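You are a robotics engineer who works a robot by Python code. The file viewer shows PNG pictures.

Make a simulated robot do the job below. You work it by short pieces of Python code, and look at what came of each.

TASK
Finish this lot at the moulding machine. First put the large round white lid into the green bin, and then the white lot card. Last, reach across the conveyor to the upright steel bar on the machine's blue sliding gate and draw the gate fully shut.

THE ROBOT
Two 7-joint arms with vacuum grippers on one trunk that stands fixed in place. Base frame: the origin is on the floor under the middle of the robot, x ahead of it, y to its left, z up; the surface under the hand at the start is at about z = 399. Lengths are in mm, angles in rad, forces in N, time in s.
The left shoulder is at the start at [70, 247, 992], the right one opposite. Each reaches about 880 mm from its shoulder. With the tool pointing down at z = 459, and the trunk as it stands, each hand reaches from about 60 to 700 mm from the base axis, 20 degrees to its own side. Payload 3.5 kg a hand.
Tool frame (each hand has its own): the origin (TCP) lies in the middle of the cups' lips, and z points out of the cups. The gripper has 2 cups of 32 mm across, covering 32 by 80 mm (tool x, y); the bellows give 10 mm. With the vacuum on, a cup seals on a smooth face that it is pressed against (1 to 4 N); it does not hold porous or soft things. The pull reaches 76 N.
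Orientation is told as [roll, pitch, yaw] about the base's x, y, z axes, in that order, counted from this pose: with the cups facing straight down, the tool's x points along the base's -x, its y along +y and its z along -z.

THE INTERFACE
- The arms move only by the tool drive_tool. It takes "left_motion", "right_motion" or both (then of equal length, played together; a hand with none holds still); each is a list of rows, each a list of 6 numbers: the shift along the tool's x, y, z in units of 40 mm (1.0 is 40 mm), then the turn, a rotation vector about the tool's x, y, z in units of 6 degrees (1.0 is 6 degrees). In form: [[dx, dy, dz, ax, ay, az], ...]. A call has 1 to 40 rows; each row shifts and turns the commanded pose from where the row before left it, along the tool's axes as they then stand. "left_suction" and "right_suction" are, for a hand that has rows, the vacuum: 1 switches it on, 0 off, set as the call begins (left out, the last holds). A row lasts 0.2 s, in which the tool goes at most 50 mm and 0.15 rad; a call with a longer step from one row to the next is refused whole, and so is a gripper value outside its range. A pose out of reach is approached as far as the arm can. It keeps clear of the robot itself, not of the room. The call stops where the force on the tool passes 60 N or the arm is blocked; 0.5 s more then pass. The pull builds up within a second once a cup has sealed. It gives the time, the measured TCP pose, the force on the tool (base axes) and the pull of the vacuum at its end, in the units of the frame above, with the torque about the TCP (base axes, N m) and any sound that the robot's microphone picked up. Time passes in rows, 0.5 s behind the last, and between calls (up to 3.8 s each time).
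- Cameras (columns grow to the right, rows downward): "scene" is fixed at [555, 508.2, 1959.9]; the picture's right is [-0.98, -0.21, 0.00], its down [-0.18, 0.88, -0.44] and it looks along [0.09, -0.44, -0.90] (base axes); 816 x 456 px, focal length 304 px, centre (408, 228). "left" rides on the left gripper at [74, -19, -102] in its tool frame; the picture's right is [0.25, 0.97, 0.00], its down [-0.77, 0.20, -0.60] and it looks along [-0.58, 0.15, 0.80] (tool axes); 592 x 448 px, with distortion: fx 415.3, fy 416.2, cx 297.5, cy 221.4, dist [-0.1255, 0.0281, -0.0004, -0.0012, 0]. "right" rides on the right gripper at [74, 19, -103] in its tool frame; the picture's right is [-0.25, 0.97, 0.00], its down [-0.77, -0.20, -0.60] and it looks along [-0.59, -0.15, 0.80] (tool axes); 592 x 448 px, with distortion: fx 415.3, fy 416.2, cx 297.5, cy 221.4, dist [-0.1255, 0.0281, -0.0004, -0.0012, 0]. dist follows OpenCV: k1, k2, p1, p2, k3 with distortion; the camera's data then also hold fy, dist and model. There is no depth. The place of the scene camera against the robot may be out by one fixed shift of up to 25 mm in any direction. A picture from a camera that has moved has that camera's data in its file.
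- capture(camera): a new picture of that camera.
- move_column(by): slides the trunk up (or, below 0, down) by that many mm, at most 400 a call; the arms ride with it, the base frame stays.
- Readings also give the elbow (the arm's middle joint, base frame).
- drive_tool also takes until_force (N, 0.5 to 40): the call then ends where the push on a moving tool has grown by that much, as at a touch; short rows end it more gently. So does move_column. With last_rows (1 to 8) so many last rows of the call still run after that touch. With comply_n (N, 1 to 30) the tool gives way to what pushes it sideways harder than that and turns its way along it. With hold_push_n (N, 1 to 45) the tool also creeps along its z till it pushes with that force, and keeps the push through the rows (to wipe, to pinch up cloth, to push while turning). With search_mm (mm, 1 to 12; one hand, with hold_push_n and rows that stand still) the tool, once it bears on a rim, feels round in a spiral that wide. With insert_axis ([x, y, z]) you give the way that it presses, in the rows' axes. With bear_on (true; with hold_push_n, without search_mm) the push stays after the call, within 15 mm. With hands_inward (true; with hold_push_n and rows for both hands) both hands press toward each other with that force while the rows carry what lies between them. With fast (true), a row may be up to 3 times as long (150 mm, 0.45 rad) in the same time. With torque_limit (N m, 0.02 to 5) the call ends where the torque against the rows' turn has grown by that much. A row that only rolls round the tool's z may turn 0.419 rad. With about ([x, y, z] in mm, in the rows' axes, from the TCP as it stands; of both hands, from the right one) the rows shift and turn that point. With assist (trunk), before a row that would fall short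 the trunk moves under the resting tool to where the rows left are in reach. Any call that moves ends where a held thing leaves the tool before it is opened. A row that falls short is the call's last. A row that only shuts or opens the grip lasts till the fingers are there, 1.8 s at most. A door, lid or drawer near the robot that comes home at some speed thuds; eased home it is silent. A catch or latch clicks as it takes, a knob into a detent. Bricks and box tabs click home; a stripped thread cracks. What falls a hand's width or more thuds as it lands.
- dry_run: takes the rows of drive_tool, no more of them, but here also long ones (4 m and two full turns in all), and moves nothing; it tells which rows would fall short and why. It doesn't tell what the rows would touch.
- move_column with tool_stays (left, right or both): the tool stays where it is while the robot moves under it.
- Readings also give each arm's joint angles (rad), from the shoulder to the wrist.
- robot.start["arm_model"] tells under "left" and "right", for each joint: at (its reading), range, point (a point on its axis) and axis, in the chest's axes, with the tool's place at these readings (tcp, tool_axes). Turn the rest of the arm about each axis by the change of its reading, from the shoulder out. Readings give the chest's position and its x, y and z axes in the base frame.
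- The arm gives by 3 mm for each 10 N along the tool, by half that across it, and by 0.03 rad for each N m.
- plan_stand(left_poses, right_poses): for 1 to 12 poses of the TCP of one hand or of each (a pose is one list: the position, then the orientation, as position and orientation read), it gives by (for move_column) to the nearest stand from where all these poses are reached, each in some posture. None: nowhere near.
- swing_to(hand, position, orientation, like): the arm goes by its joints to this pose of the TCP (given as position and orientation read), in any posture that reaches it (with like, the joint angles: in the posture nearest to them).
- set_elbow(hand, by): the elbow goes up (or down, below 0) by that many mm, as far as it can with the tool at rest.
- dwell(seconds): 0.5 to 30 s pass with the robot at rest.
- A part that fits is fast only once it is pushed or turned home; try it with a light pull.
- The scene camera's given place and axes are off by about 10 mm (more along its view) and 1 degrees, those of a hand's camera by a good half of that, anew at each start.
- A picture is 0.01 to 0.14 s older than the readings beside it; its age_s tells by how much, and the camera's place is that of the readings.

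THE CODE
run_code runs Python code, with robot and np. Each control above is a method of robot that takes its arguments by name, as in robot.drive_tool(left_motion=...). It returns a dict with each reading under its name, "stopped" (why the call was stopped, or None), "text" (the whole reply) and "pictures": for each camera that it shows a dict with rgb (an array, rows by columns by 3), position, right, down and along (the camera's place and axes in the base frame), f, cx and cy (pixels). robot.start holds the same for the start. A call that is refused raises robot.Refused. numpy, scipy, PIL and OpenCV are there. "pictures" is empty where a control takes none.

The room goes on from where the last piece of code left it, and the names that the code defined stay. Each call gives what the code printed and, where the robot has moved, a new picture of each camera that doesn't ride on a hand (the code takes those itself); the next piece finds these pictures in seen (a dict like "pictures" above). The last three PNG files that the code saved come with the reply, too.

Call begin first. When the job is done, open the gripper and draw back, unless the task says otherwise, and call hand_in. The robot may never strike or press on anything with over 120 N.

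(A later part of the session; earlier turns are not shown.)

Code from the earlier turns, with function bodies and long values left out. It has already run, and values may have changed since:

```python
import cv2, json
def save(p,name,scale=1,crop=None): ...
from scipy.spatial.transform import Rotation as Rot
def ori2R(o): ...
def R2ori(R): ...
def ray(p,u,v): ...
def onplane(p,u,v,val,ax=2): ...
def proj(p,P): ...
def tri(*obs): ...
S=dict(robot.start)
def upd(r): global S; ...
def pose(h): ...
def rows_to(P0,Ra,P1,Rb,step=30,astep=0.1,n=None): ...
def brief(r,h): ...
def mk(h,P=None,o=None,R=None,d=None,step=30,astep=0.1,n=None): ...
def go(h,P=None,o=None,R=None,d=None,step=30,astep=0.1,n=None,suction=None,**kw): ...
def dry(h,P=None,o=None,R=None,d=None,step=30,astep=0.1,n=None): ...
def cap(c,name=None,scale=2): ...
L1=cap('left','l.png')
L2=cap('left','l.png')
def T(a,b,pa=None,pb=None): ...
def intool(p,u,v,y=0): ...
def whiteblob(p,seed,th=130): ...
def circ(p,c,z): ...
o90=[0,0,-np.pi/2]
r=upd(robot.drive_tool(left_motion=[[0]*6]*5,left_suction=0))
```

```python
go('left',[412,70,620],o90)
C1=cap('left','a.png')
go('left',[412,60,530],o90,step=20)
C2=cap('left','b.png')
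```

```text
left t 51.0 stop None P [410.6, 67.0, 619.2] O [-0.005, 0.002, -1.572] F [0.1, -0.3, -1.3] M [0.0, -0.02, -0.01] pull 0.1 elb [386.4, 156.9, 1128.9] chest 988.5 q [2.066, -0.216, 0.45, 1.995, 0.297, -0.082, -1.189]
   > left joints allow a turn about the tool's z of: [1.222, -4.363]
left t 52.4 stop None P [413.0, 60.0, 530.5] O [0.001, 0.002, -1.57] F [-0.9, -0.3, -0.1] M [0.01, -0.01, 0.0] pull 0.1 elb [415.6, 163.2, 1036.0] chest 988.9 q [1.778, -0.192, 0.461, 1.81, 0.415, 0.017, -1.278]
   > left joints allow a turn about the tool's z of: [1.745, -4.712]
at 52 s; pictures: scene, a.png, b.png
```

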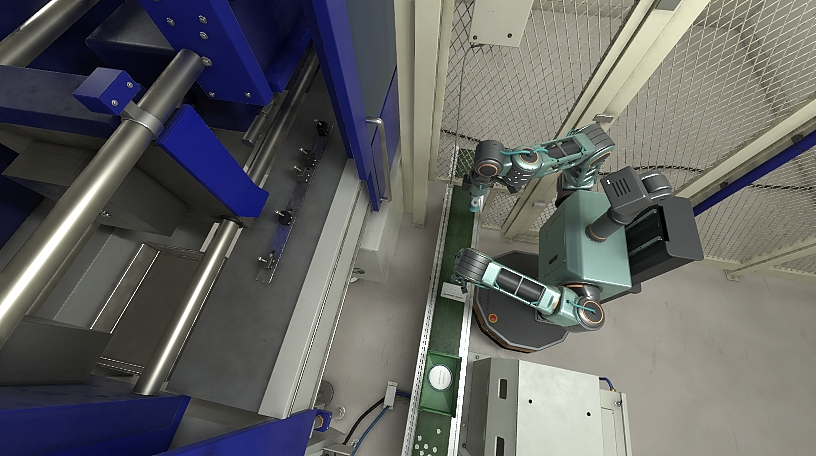

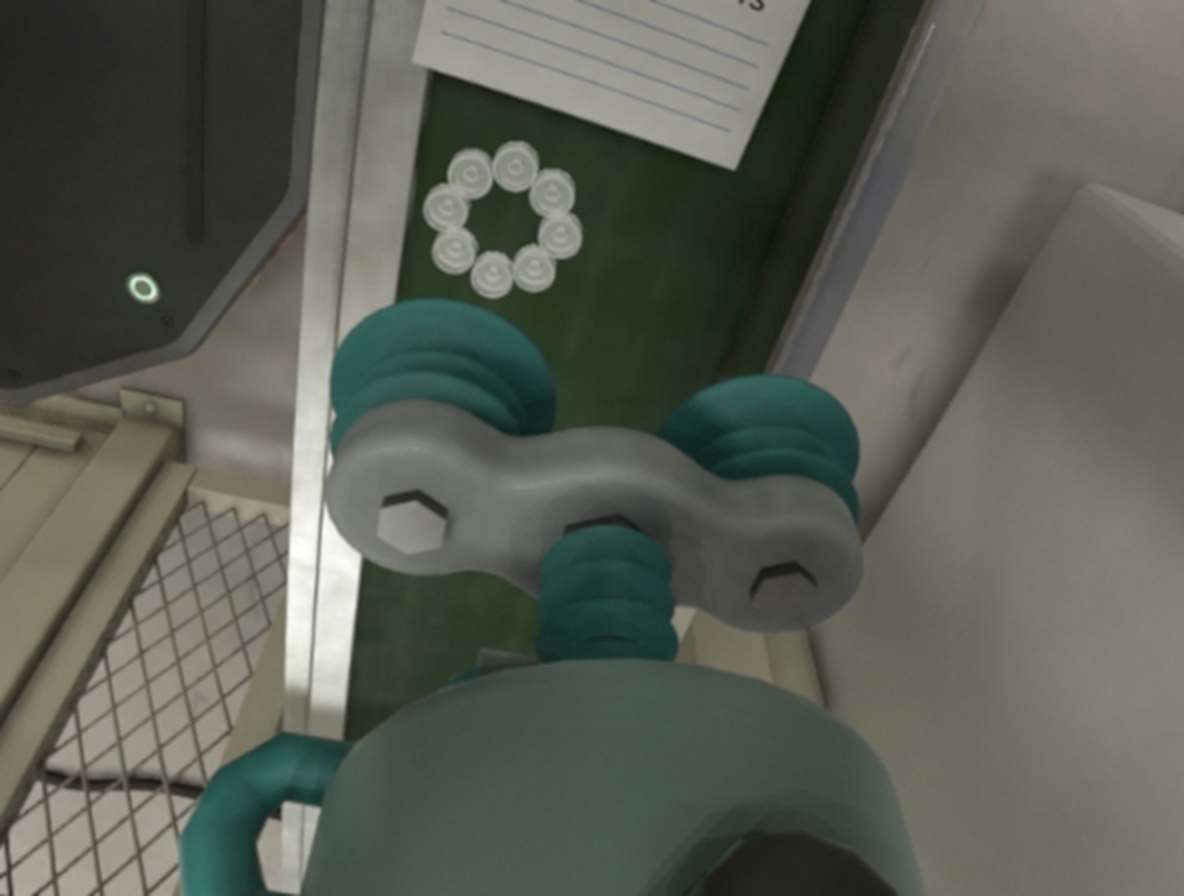

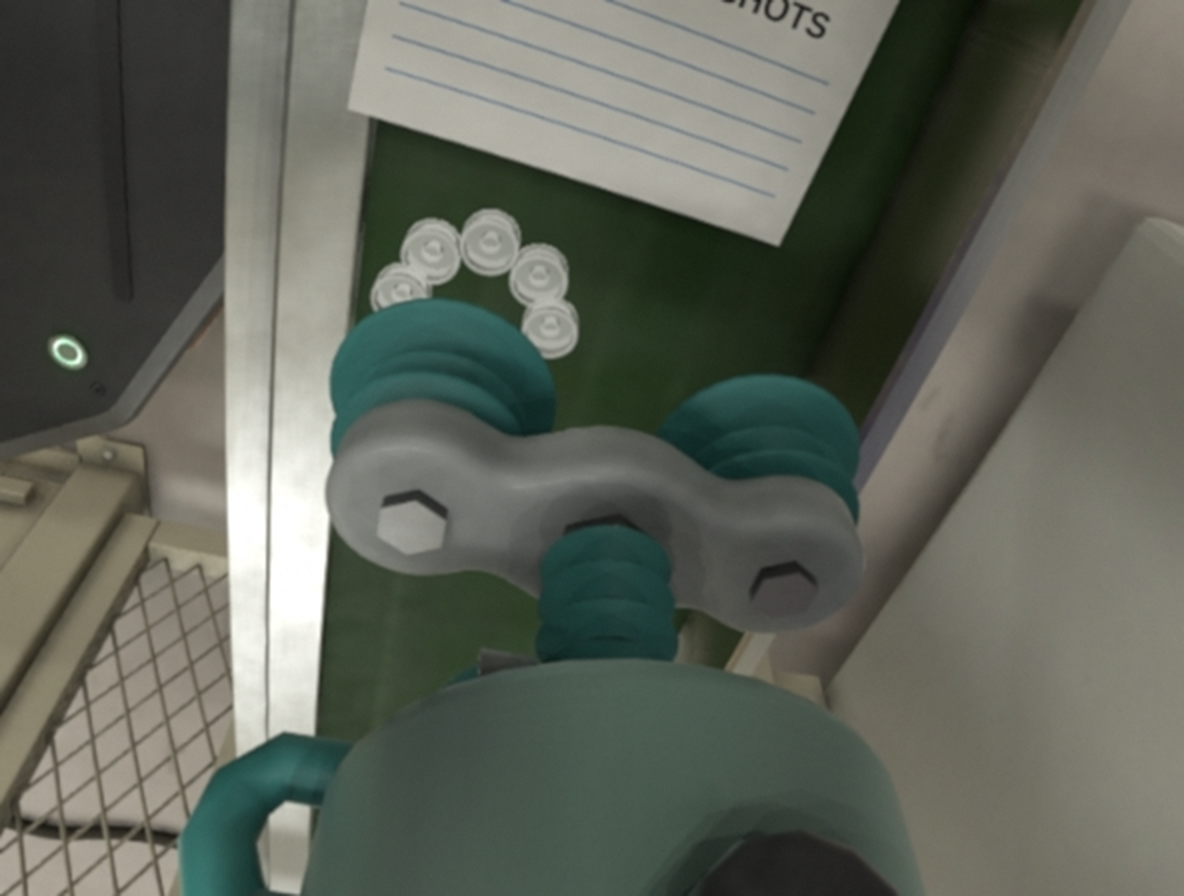

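```python
go('left',[412,125,530],o90,step=20)
C3=cap('left','b.png')
print('c1',tri((C1,413/2,62/2),(C2,348/2,108/2),(L2,312/2,7/2),(L1,80,5.5)))
print('c4',tri((C1,735/2,170/2),(C2,779/2,246/2),(L2,261/2,241/2),(L1,133/2,169/2)))
```

```text
left t 53.7 stop None P [411.7, 126.3, 529.9] O [0.003, 0.002, -1.57] F [-1.1, 0.4, 0.0] M [0.01, 0.02, 0.0] pull 0.1 elb [423.1, 210.5, 1037.3] chest 988.9 q [1.798, -0.075, 0.361, 1.902, 0.339, 0.089, -1.384]
   > left joints allow a turn about the tool's z of: [1.745, -4.712]
c1 (array([345.9,  60.4, 413. ]), array([1.7, 2.8, 2.6, 1.8]))
c4 (array([469.2,  52.9, 415.6]), array([1.4, 2.7, 2.8, 1.7]))
at 54 s; pictures: scene, b.png
```

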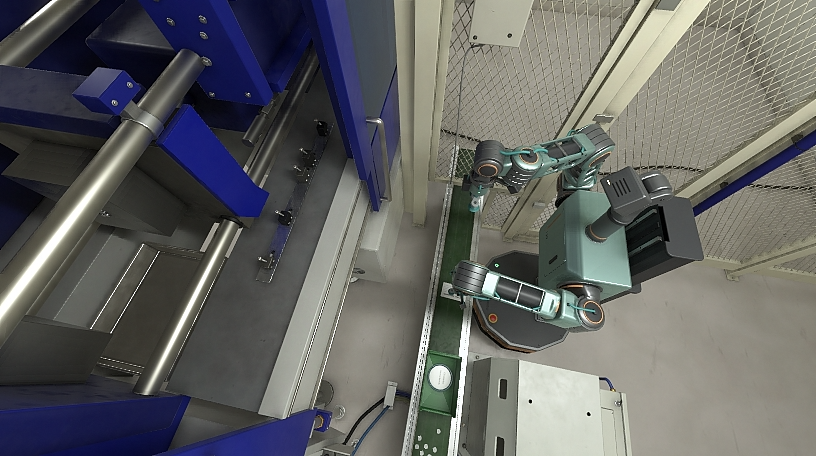

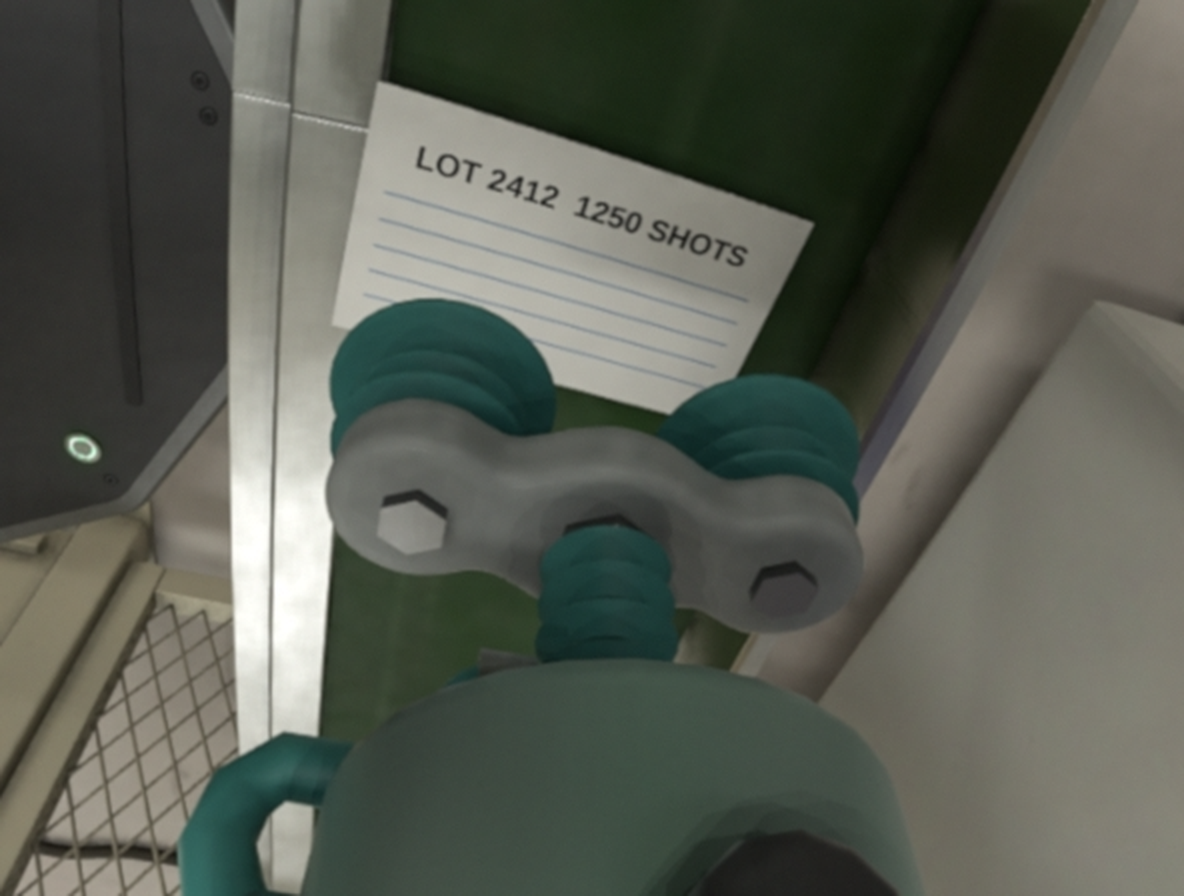

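```python
print('c1',tri((C2,348/2,108/2),(C3,333/2,323/2)))
print('line1 L',T((385,68),(364,295),C2,C3),'S end',T((826,30),(745,260),C2,C3),'line top R',T((828,84),(748,300),C2,C3))
for z in (400,405,410):
    print(z,onplane(C2,348/2,108/2,z),onplane(C3,381/2,81/2,z),onplane(C3,815/2,223/2,z),onplane(C2,779/2,246/2,z))
```

```text
c1 (array([345.6,  60.9, 406.6]), array([0.4, 0.4]))
line1 L (array([354.4,  74.1, 408.8]), array([0.3, 0.3])) S end (array([462.2, 111.7, 405.4]), array([0.2, 0.2])) line top R (array([468.2,  99. , 404.4]), array([0.3, 0.3]))
400 [344.5  58.8 400. ] [350.4 135.  400. ] [479.8 126.4 400. ] [474.4  50.1 400. ]
405 [345.6  60.4 405. ] [351.3 136.4 405. ] [477.9 128.  405. ] [472.7  51.9 405. ]
410 [346.7  62.  410. ] [352.1 137.9 410. ] [476.  129.6 410. ] [471.   53.7 410. ]
at 54 s; pictures: none, as the robot has not moved
```

```python
Rc=Rot.from_euler('y',0.02).as_matrix()@ori2R([0,0,np.radians(-54.3)])
go('left',[412.5,93.5,470],R=Rc,step=15)
go('left',[412.5,93.5,418],R=Rc,step=10)
C4=cap('left','l.png')
P,Rl=pose('left')
im=np.array(C4['rgb']).copy()
for s in (-24,24):
    c=P+Rl@np.array([0,s,0]);c[2]=404
    pts=np.array([proj(C4,c+16*np.array([np.cos(a),np.sin(a),0])) for a in np.linspace(0,6.3,40)]).astype(np.int32)
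    cv2.polylines(im,[pts],True,(255,0,0),1)
save({'rgb':im},'l.png',2)
```

```text
left t 55.5 stop None P [411.2, 90.6, 468.3] O [-0.015, 0.008, -0.95] F [-0.6, -0.6, -0.6] M [-0.01, 0.01, -0.01] pull 0.0 elb [428.7, 209.7, 964.8] chest 991.9 q [1.576, -0.065, 0.473, 1.681, 0.469, 0.077, -0.836]
   > left joints allow a turn about the tool's z of: [2.443, -4.363]
left t 57.2 stop None P [413.9, 95.5, 419.3] O [-0.017, 0.009, -0.95] F [-0.8, -1.0, -0.8] M [-0.02, -0.02, 0.01] pull 0.0 elb [418.5, 202.7, 921.4] chest 991.9 q [1.45, -0.087, 0.424, 1.529, 0.428, 0.063, -0.883]
   > left joints allow a turn about the tool's z of: [2.443, -4.887]
at 57 s; pictures: scene, l.png
```

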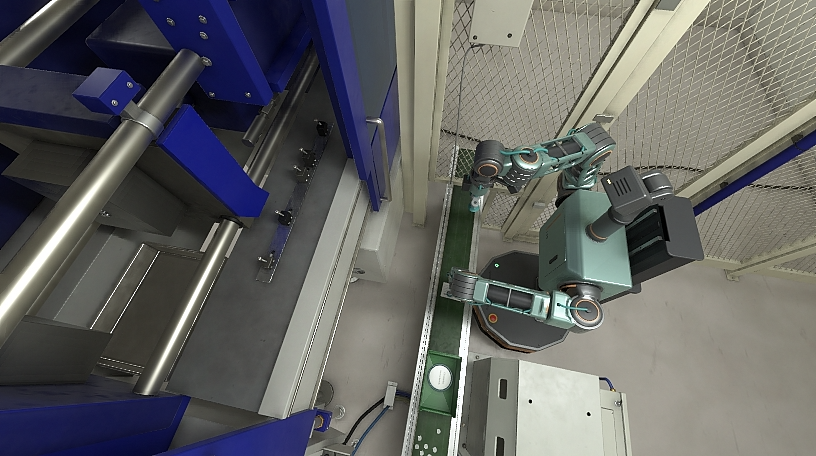

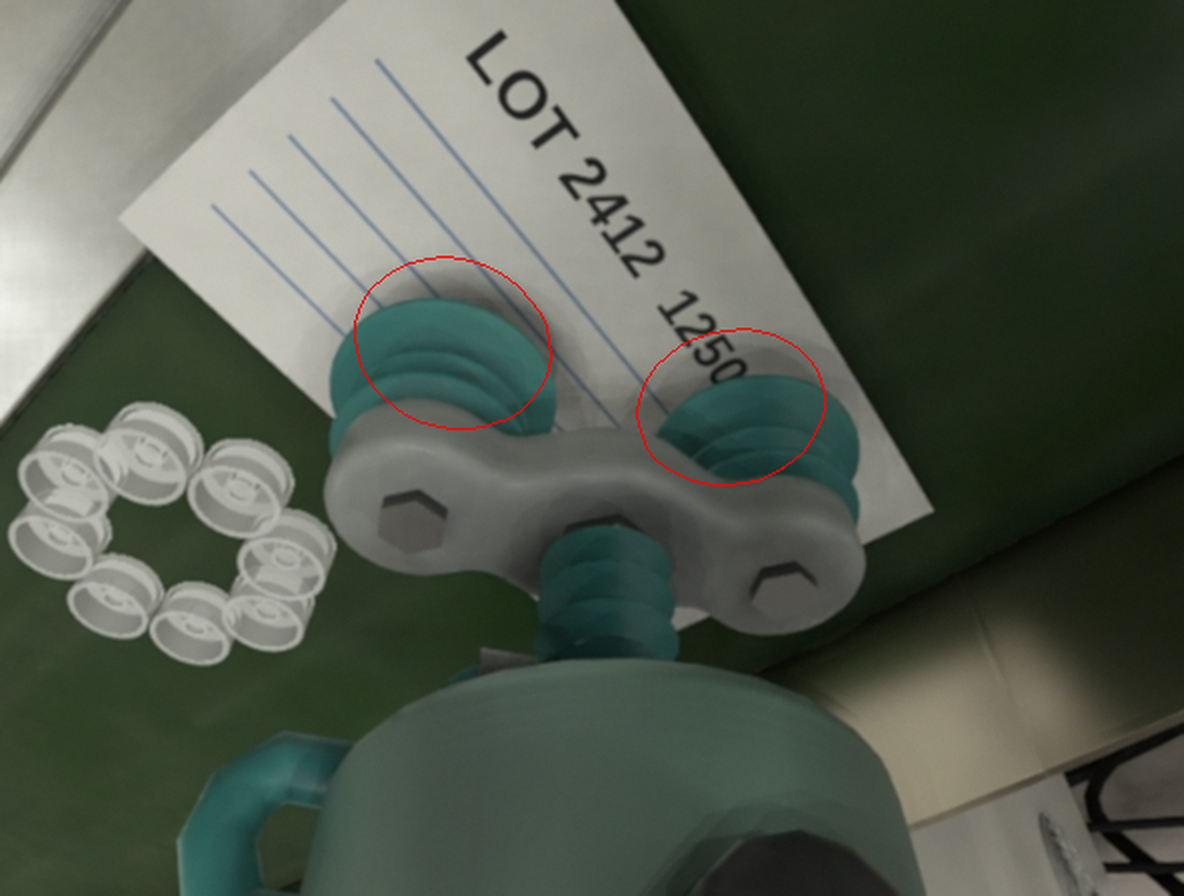

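```python
go('left',d=[-1,-2.5,-6],step=3)
go('left',d=[0,0,-20],step=1.5,until_force=3)
r=upd(robot.drive_tool(left_motion=[[0]*6]*5,left_suction=1));brief(r,'left')
C5=cap('left','l.png')
```

```text
left t 58.2 stop None P [413.1, 92.1, 413.3] O [-0.017, 0.009, -0.95] F [-0.2, 0.7, -0.7] M [0.01, 0.02, 0.0] pull 0.1 elb [418.2, 202.4, 911.8] chest 991.9 q [1.435, -0.094, 0.421, 1.508, 0.426, 0.061, -0.883]
   > left joints allow a turn about the tool's z of: [2.443, -4.887]
left t 61.3 stop stopped in row 13 (left hand): the force on the tool changed by as much as was asked; the commanded pose now lies on the row's line, as far along as the tool got P [412.4, 92.3, 399.3] O [-0.015, 0.008, -0.95] F [-0.4, -0.8, 2.1] M [0.0, -0.02, 0.0] pull 0.1 elb [412.0, 198.2, 901.8] chest 991.8 q [1.398, -0.103, 0.407, 1.463, 0.415, 0.058, -0.892]
   > left joints allow a turn about the tool's z of: [2.443, -5.236]
   > stopped in row 13 (left hand): the force on the tool changed by as much as was asked; the commanded pose now lies on the row's line, as far along as the tool got
left t 62.7 stop None P [412.5, 92.3, 398.9] O [-0.015, 0.008, -0.95] F [0.6, -0.3, 2.0] M [-0.02, -0.04, -0.04] pull 10.6 elb [414.4, 198.2, 903.6] chest 991.9 q [1.396, -0.103, 0.407, 1.463, 0.415, 0.058, -0.892]
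   > left joints allow a turn about the tool's z of: [2.443, -5.236]
at 63 s; pictures: scene, l.png
```

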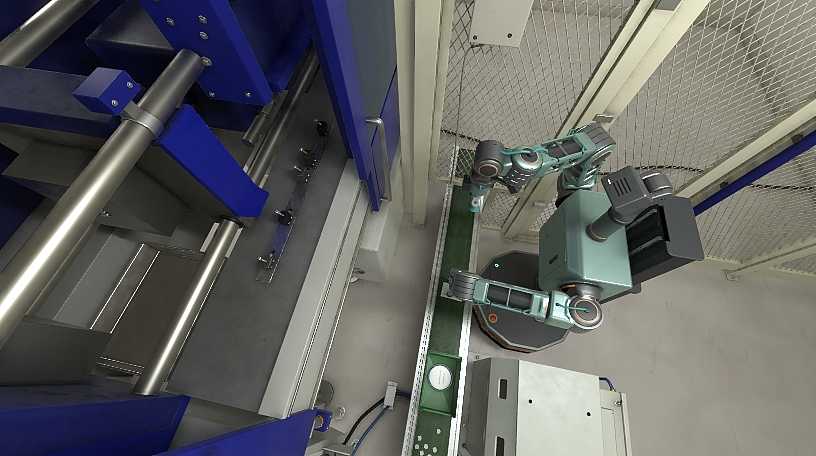

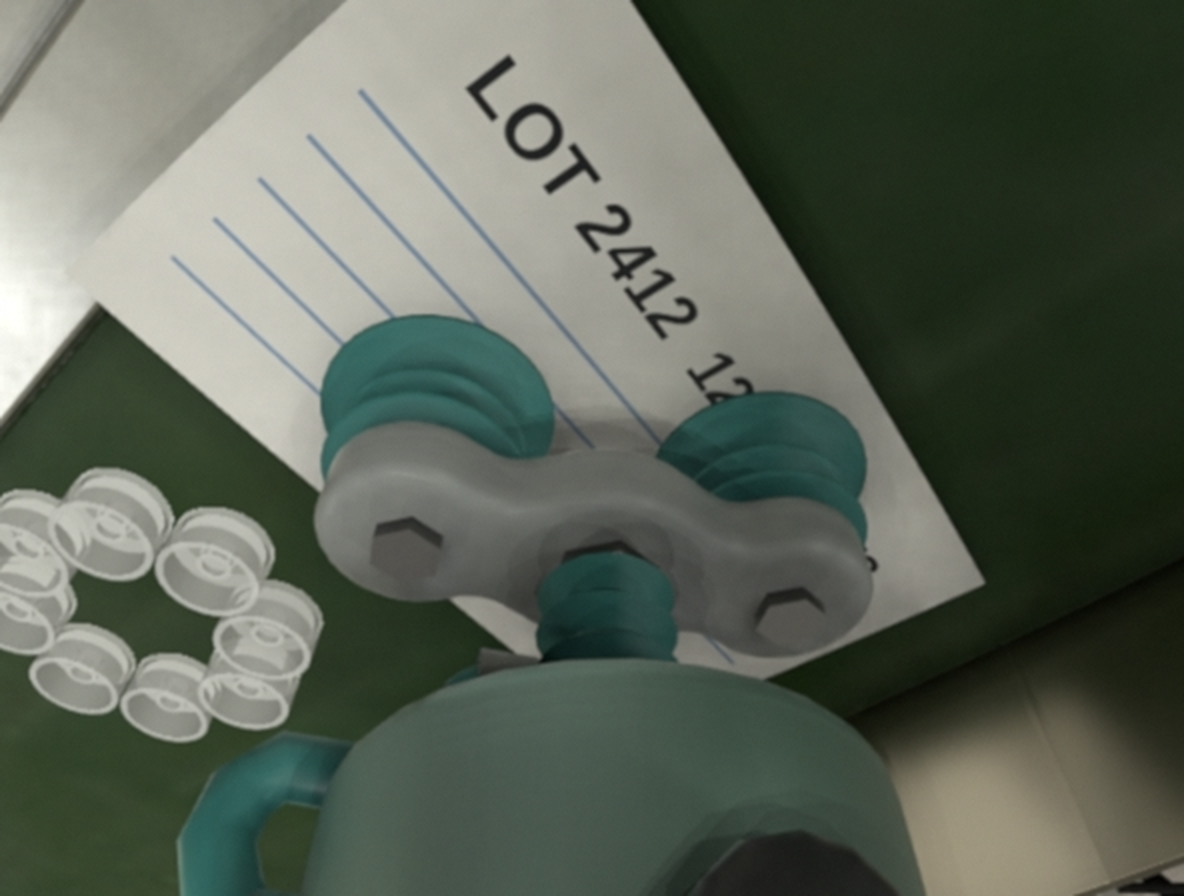

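```python
go('left',d=[0,0,45],step=5)
C6=cap('left','l.png')
```

```text
left t 64.8 stop None P [411.9, 91.8, 443.6] O [-0.015, 0.008, -0.95] F [-0.1, 0.9, -0.3] M [0.01, 0.0, -0.01] pull 11.0 elb [422.3, 202.5, 942.8] chest 991.8 q [1.515, -0.089, 0.436, 1.606, 0.436, 0.072, -0.848]
   > left joints allow a turn about the tool's z of: [2.443, -4.538]
at 65 s; pictures: scene, l.png
```

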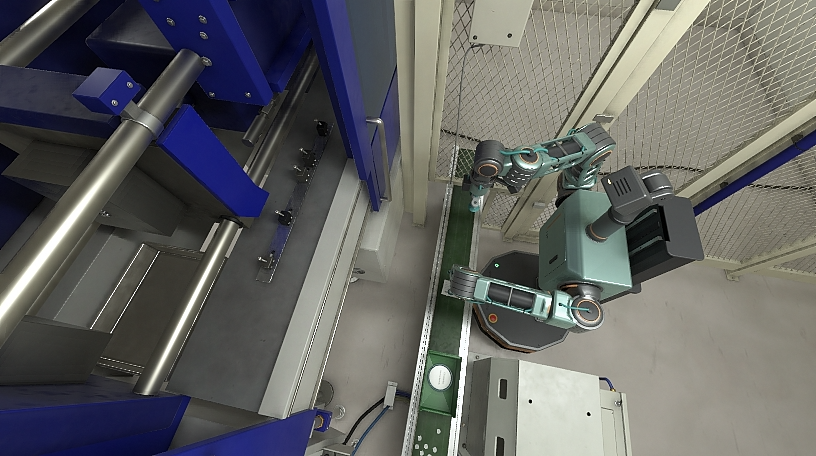

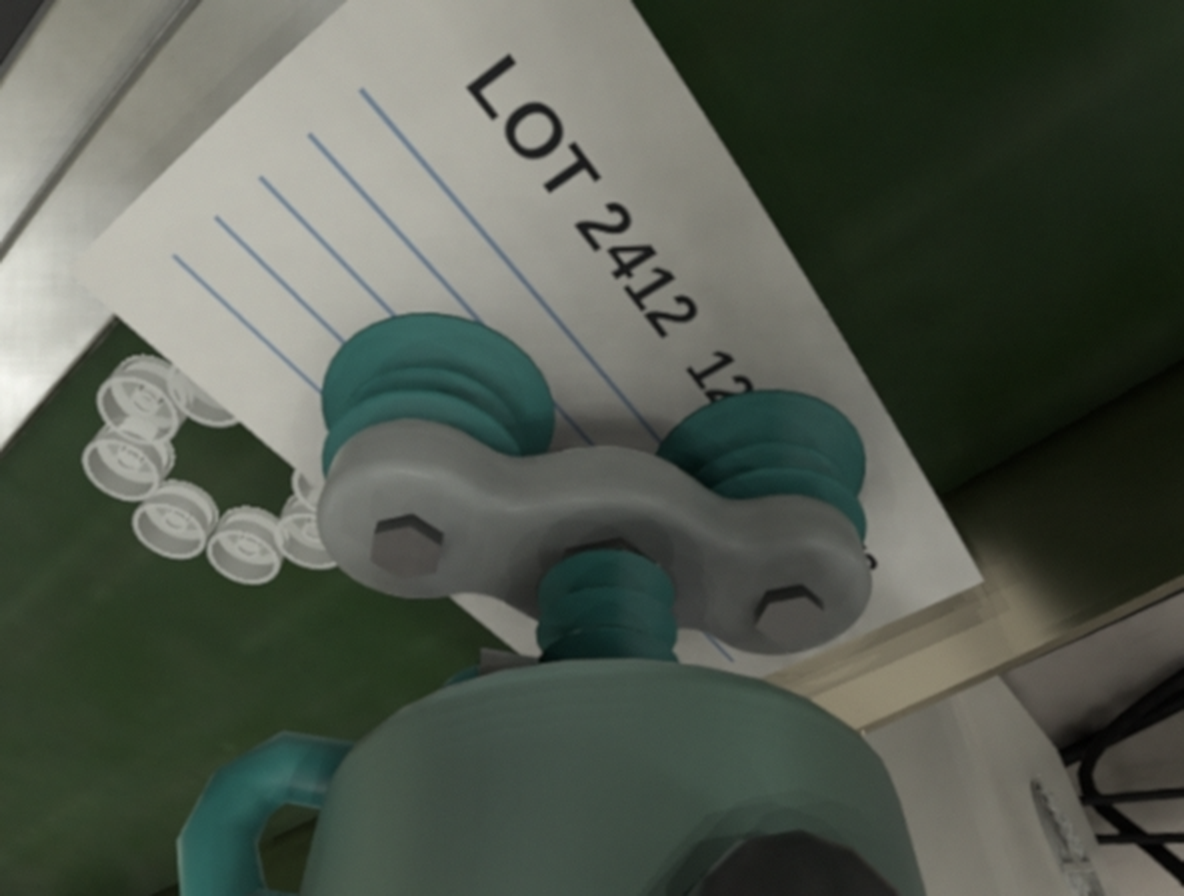

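```python
ob=[0,0,np.radians(-126.5)]
go('left',[415,100,600],step=15)
dry('left',[426,500,600],ob,step=15)
go('left',[426,500,600],ob,step=15)
C7=cap('left','l.png')
```

```text
left t 67.4 stop None P [414.7, 101.1, 600.8] O [-0.015, 0.008, -0.95] F [0.5, 1.0, -0.6] M [0.01, 0.05, 0.01] pull 11.0 elb [410.0, 230.3, 1089.6] chest 990.1 q [1.929, 0.005, 0.555, 1.984, 0.511, -0.016, -0.744]
   > left joints allow a turn about the tool's z of: [2.443, -4.014]
every row is in reach
left t 73.2 stop None P [427.0, 499.2, 598.7] O [-0.004, 0.0, -2.205] F [0.2, 0.0, -0.8] M [0.01, 0.02, -0.01] pull 11.2 elb [343.1, 446.7, 1108.2] chest 992.3 q [2.077, 0.574, -0.257, 1.784, 0.037, -0.208, -2.834]
   > left joints allow a turn about the tool's z of: [0.698, -6.283]
at 73 s; pictures: scene, l.png
```

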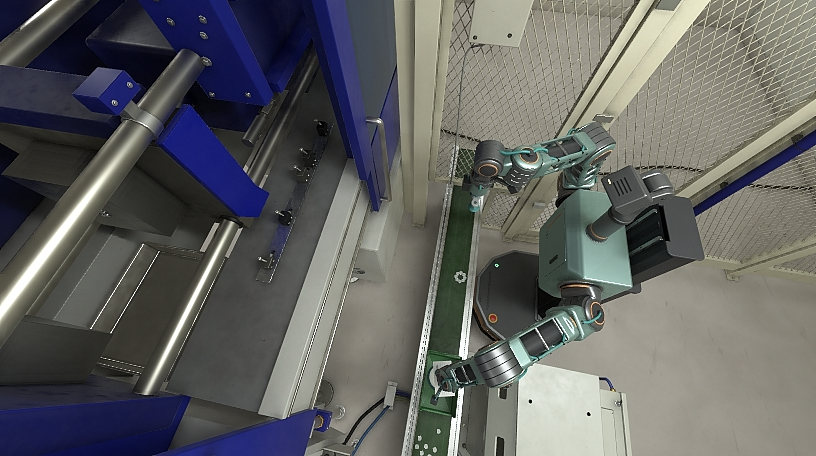

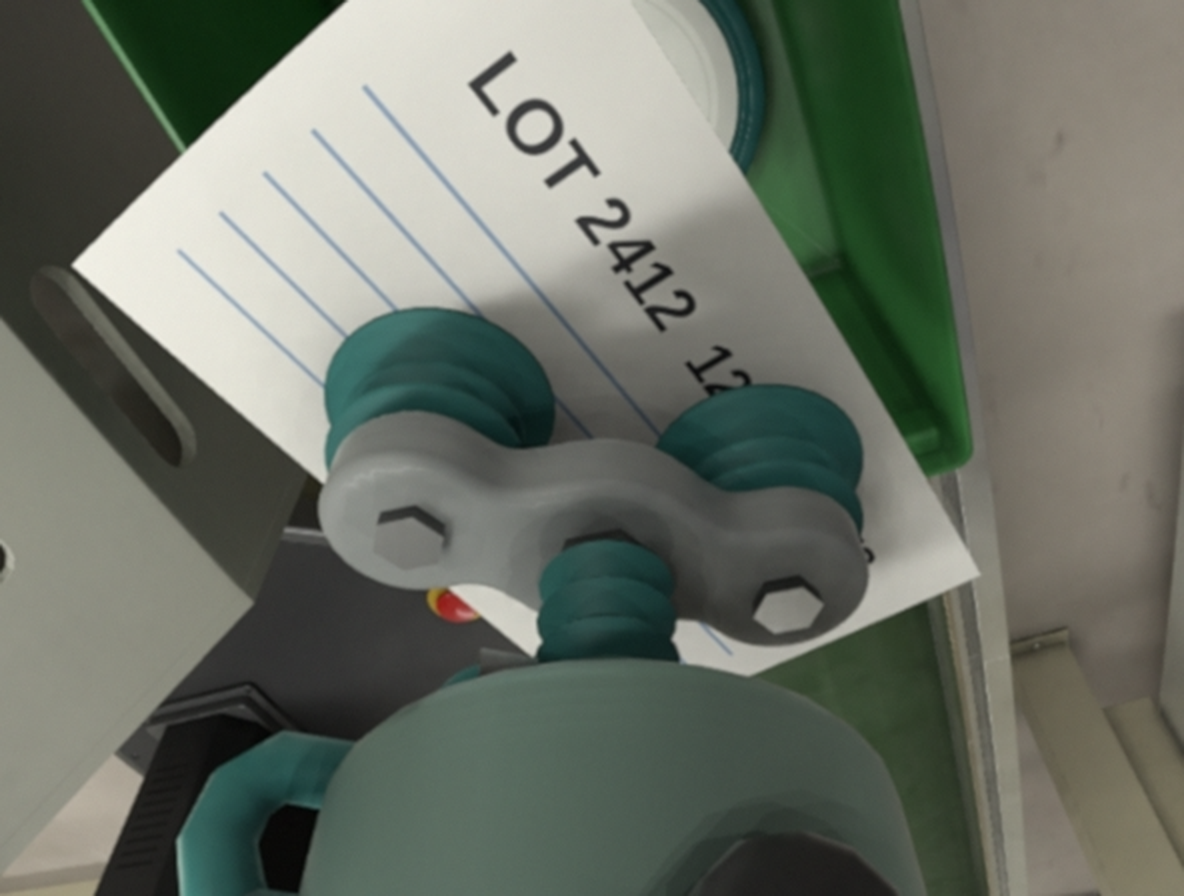

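```python
print('card',onplane(C7,72/2,264/2,601),onplane(C7,980/2,574/2,601))
print('rim',onplane(C7,90/2,5/2,528),onplane(C7,180/2,148/2,528),onplane(C7,902/2,5/2,528),onplane(C7,970/2,450/2,528))
dry('left',[425,500,415],ob,step=15)
go('left',[425,500,550],ob,step=10)
go('left',[425,500,470],ob,step=5,until_force=2.5)
C8=cap('left','l.png')
```

```text
card [372.3 553.5 601. ] [481.1 445.7 601. ]
rim [354.1 585.5 528. ] [353.6 553.7 528. ] [502.5 524.3 528. ] [500.9 407.5 528. ]
every row is in reach
left t 74.6 stop None P [424.2, 501.9, 551.1] O [-0.004, 0.0, -2.204] F [0.2, -0.2, -0.3] M [0.04, 0.05, -0.02] pull 11.2 elb [357.8, 448.0, 1064.8] chest 992.3 q [1.923, 0.588, -0.206, 1.695, 0.0, -0.168, -2.822]
   > left joints allow a turn about the tool's z of: [0.873, -6.283]
left t 78.4 stop None P [425.5, 498.9, 467.6] O [0.005, 0.0, -2.209] F [-0.4, -0.5, -0.8] M [-0.01, 0.02, 0.03] pull 11.0 elb [373.0, 440.3, 984.1] chest 991.1 q [1.648, 0.559, -0.131, 1.503, -0.093, -0.131, -2.763]
   > left joints allow a turn about the tool's z of: [1.222, -6.283]
at 78 s; pictures: scene, l.png
```

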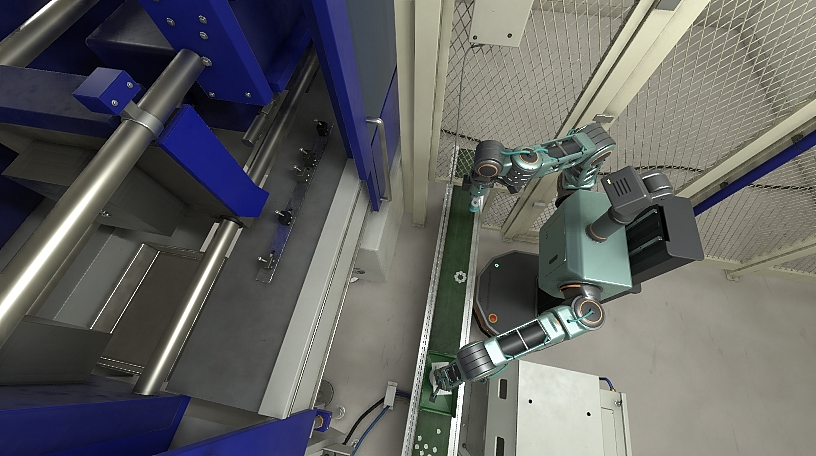

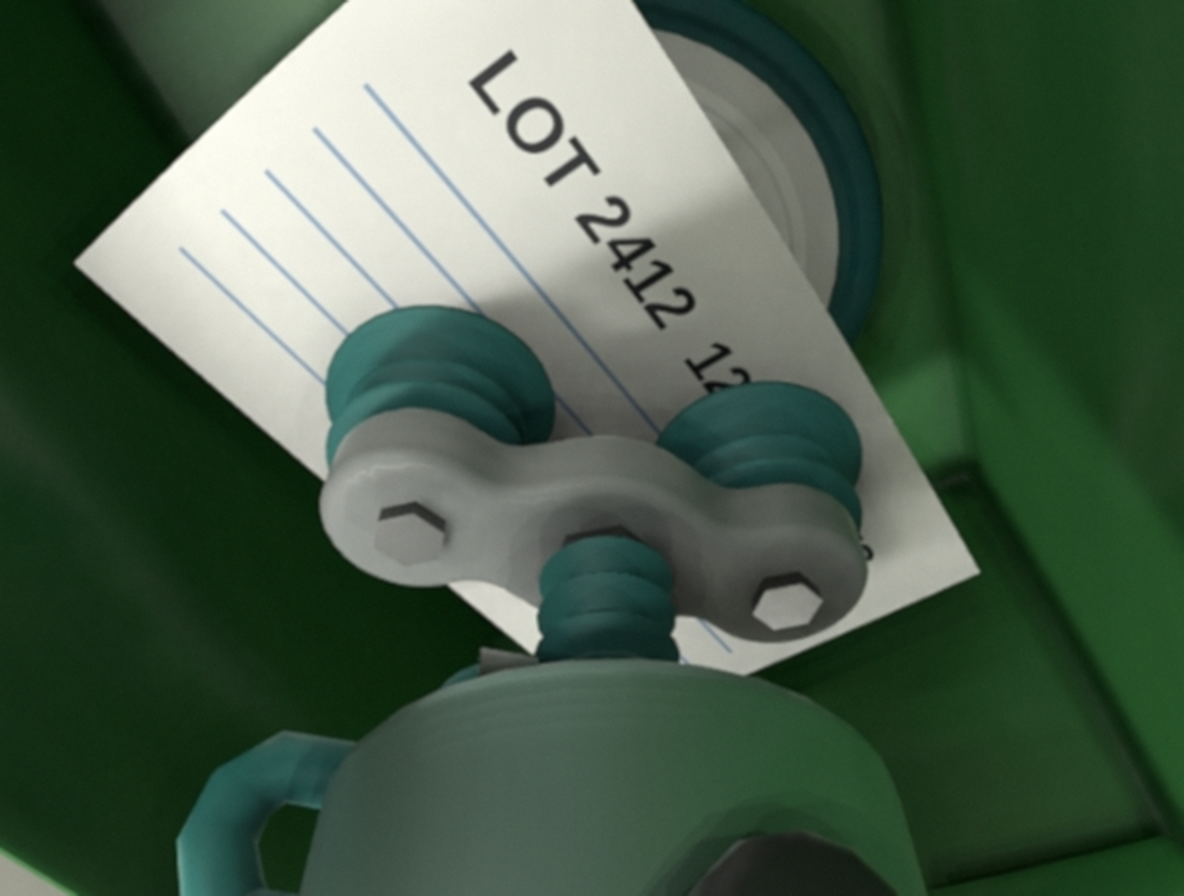

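```python
print(C8['position'])
go('left',[425,500,430],ob,step=5,until_force=2.5)
if S['stopped'] is None:
    go('left',d=[0,0,-20],step=1.5,until_force=2)
C8=cap('left','l.png')
```

```text
[453.9 570.3 570.3]
left t 80.5 stop None P [425.2, 500.5, 430.9] O [0.005, 0.0, -2.209] F [-0.2, -0.2, -0.3] M [0.01, -0.01, 0.0] pull 11.1 elb [371.3, 432.4, 946.1] chest 991.1 q [1.52, 0.55, -0.087, 1.386, -0.119, -0.138, -2.737]
   > left joints allow a turn about the tool's z of: [2.094, -6.283]
left t 83.7 stop stopped in row 14 (left hand): the force on the tool changed by as much as was asked; the commanded pose now lies on the row's line, as far along as the tool got P [423.2, 496.8, 415.0] O [0.0, -0.006, -2.208] F [0.0, 0.0, 1.1] M [-0.02, -0.01, 0.04] pull 10.6 elb [371.3, 429.6, 930.0] chest 991.1 q [1.464, 0.538, -0.07, 1.33, -0.126, -0.154, -2.719]
   > left joints allow a turn about the tool's z of: [2.269, -6.283]
   > stopped in row 14 (left hand): the force on the tool changed by as much as was asked; the commanded pose now lies on the row's line, as far along as the tool got
at 84 s; pictures: scene, l.png
```

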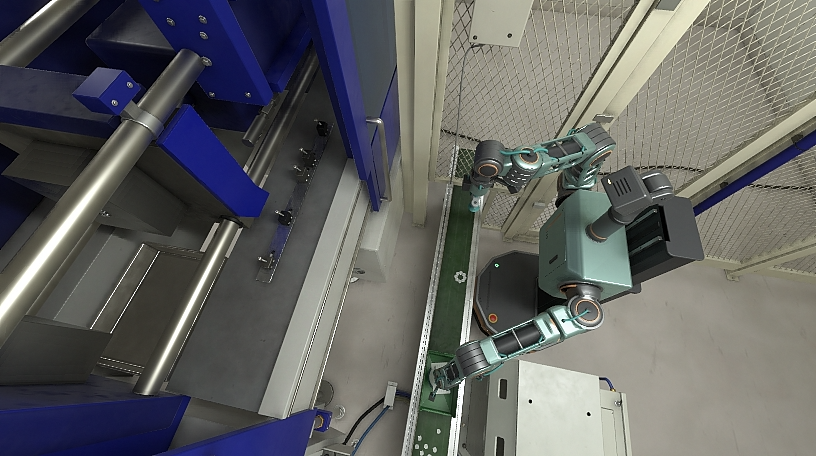

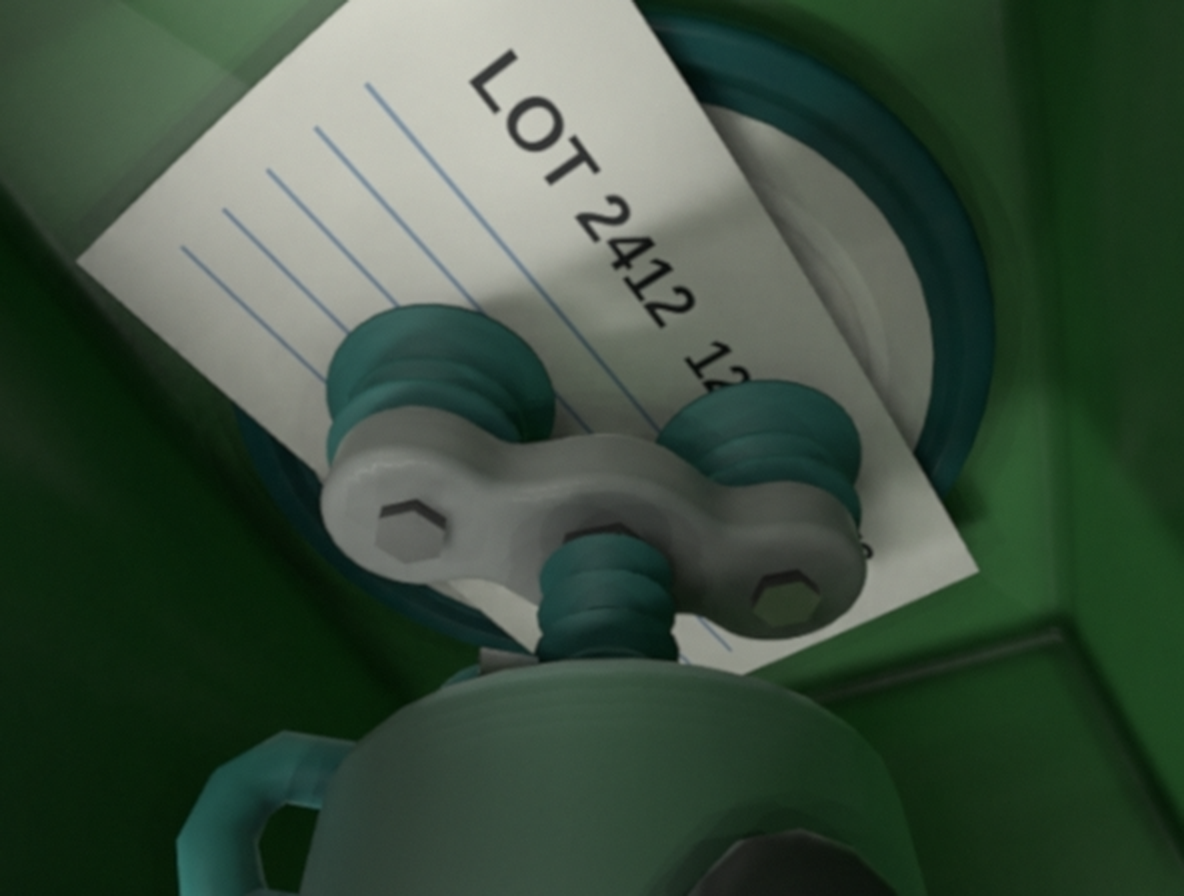

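```python
r=upd(robot.drive_tool(left_motion=[[0]*6]*5,left_suction=0));brief(r,'left')
go('left',[424,498,440],ob,step=4)
go('left',[425,498,620],ob,step=18)
go('left',[425,450,720],[0,0,-1.2])
C9=cap('left','l.png')
```

```text
left t 85.1 stop None P [423.2, 496.9, 415.0] O [0.0, -0.006, -2.208] F [-0.7, 0.3, 1.5] M [0.03, 0.02, 0.0] pull 0.0 elb [371.3, 429.6, 930.0] chest 991.1 q [1.464, 0.538, -0.07, 1.33, -0.126, -0.152, -2.719]
   > left joints allow a turn about the tool's z of: [2.269, -6.283]
left t 86.9 stop None P [424.5, 500.1, 440.3] O [-0.003, 0.007, -2.21] F [0.5, -0.8, -0.1] M [-0.01, 0.0, 0.01] pull 0.0 elb [373.6, 433.2, 954.8] chest 991.1 q [1.552, 0.539, -0.112, 1.417, -0.119, -0.129, -2.73]
   > left joints allow a turn about the tool's z of: [1.92, -6.283]
left t 89.3 stop None P [426.5, 496.6, 620.2] O [0.001, -0.002, -2.209] F [0.0, 0.7, -0.9] M [0.01, 0.0, 0.02] pull 0.0 elb [346.5, 428.0, 1129.9] chest 991.2 q [2.124, 0.503, -0.346, 1.826, -0.054, -0.225, -2.798]
   > left joints allow a turn about the tool's z of: [0.524, -6.283]
left t 91.9 stop None P [424.4, 452.5, 720.1] O [0.001, -0.003, -1.202] F [0.3, 0.3, 0.1] M [-0.01, 0.02, 0.0] pull 0.0 elb [287.8, 421.7, 1215.8] chest 991.4 q [2.463, 0.492, -0.272, 2.032, 0.194, -0.304, -1.787]
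   > left joints allow a turn about the tool's z of: [1.396, -5.061]
at 92 s; pictures: scene, l.png
```

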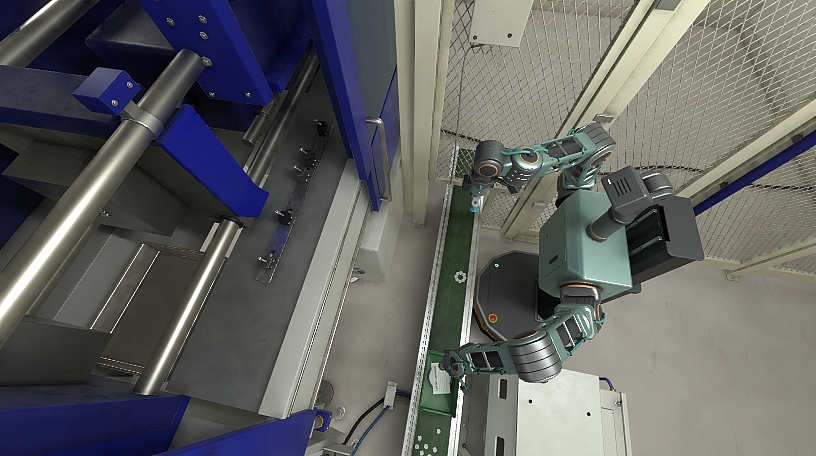

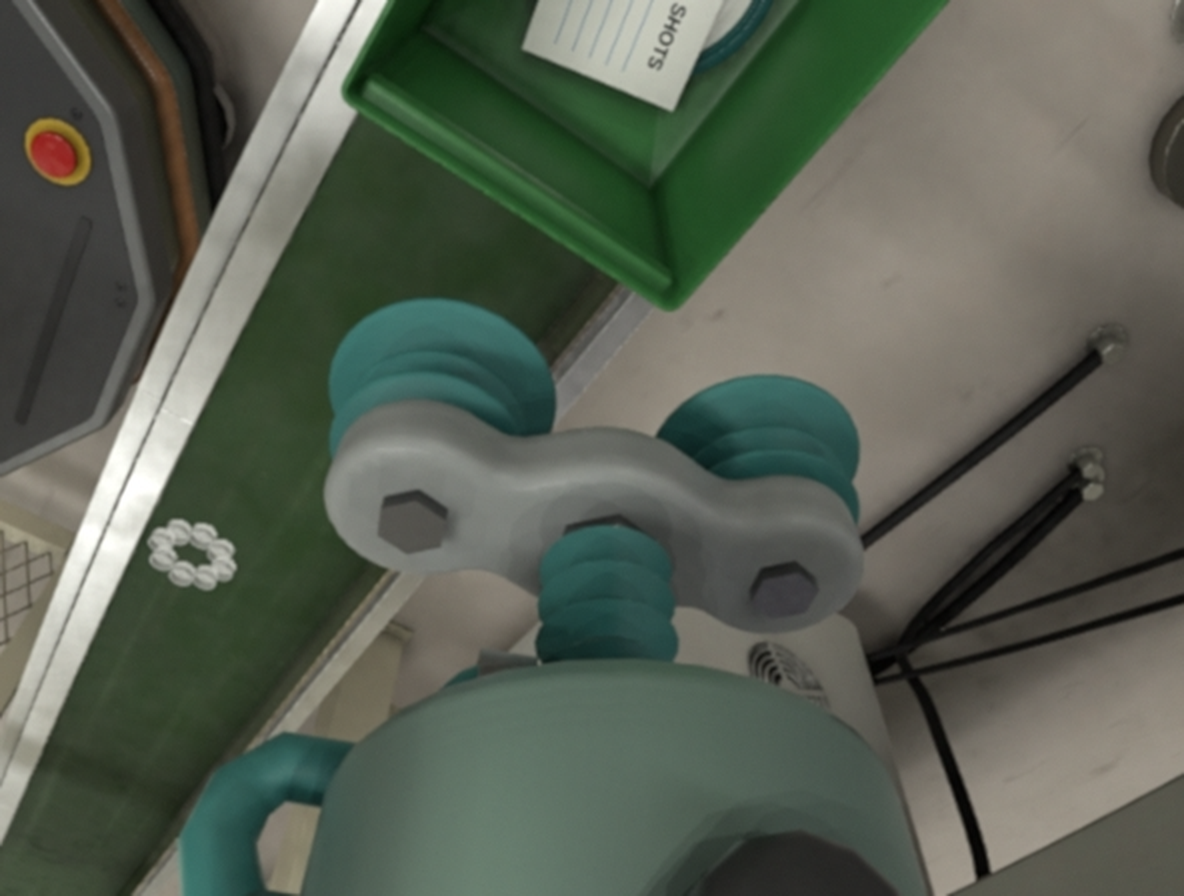

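```python
go('left',[425,420,950],[0,0.2,0])
C10=cap('left','a.png')
dry('left',[520,330,1000],[0,-1.2,-0.6])
```

```text
left t 94.9 stop None P [423.8, 416.6, 950.7] O [0.005, 0.2, 0.0] F [0.0, -0.8, -0.6] M [0.01, -0.01, -0.01] pull 0.0 elb [197.9, 350.8, 1310.3] chest 991.3 q [2.859, 0.284, -0.15, 1.89, 0.571, -1.051, -0.688]
   > left joints allow a turn about the tool's z of: [2.618, -4.014]
every row is in reach
at 95 s; pictures: scene, a.png
```

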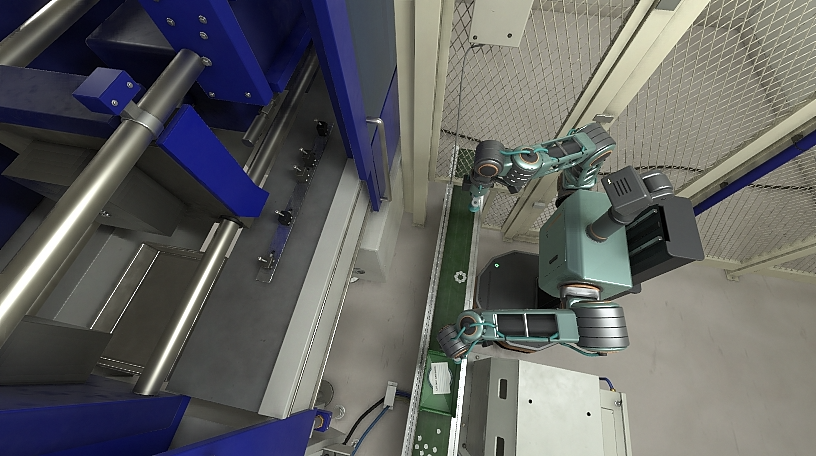

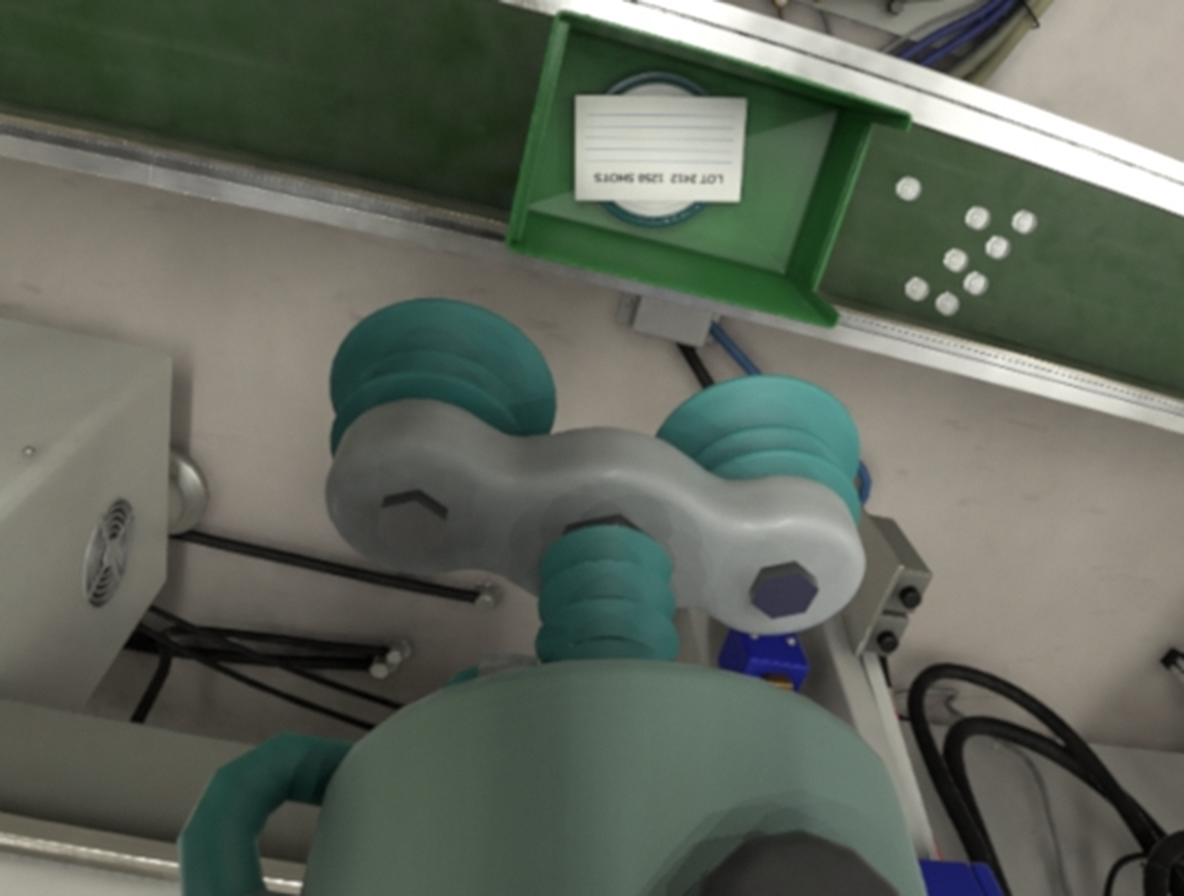

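```python
go('left',[520,330,1000],[0,-1.2,-0.6])
G1=cap('left')
def saverot(p,name,scale=2):
    save({'rgb':np.asarray(p['rgb'])},name,scale)
saverot(G1,'l.png')
```

```text
left t 98.7 stop None P [522.6, 333.5, 1000.6] O [-0.022, -1.198, -0.575] F [-0.5, -0.6, 0.7] M [0.01, 0.01, 0.03] pull 0.0 elb [208.6, 358.0, 1302.6] chest 990.4 q [2.787, 0.26, -0.724, 2.173, -1.187, 0.007, -0.981]
   > left joints allow a turn about the tool's z of: [1.92, -4.014]
at 99 s; pictures: scene, l.png
```

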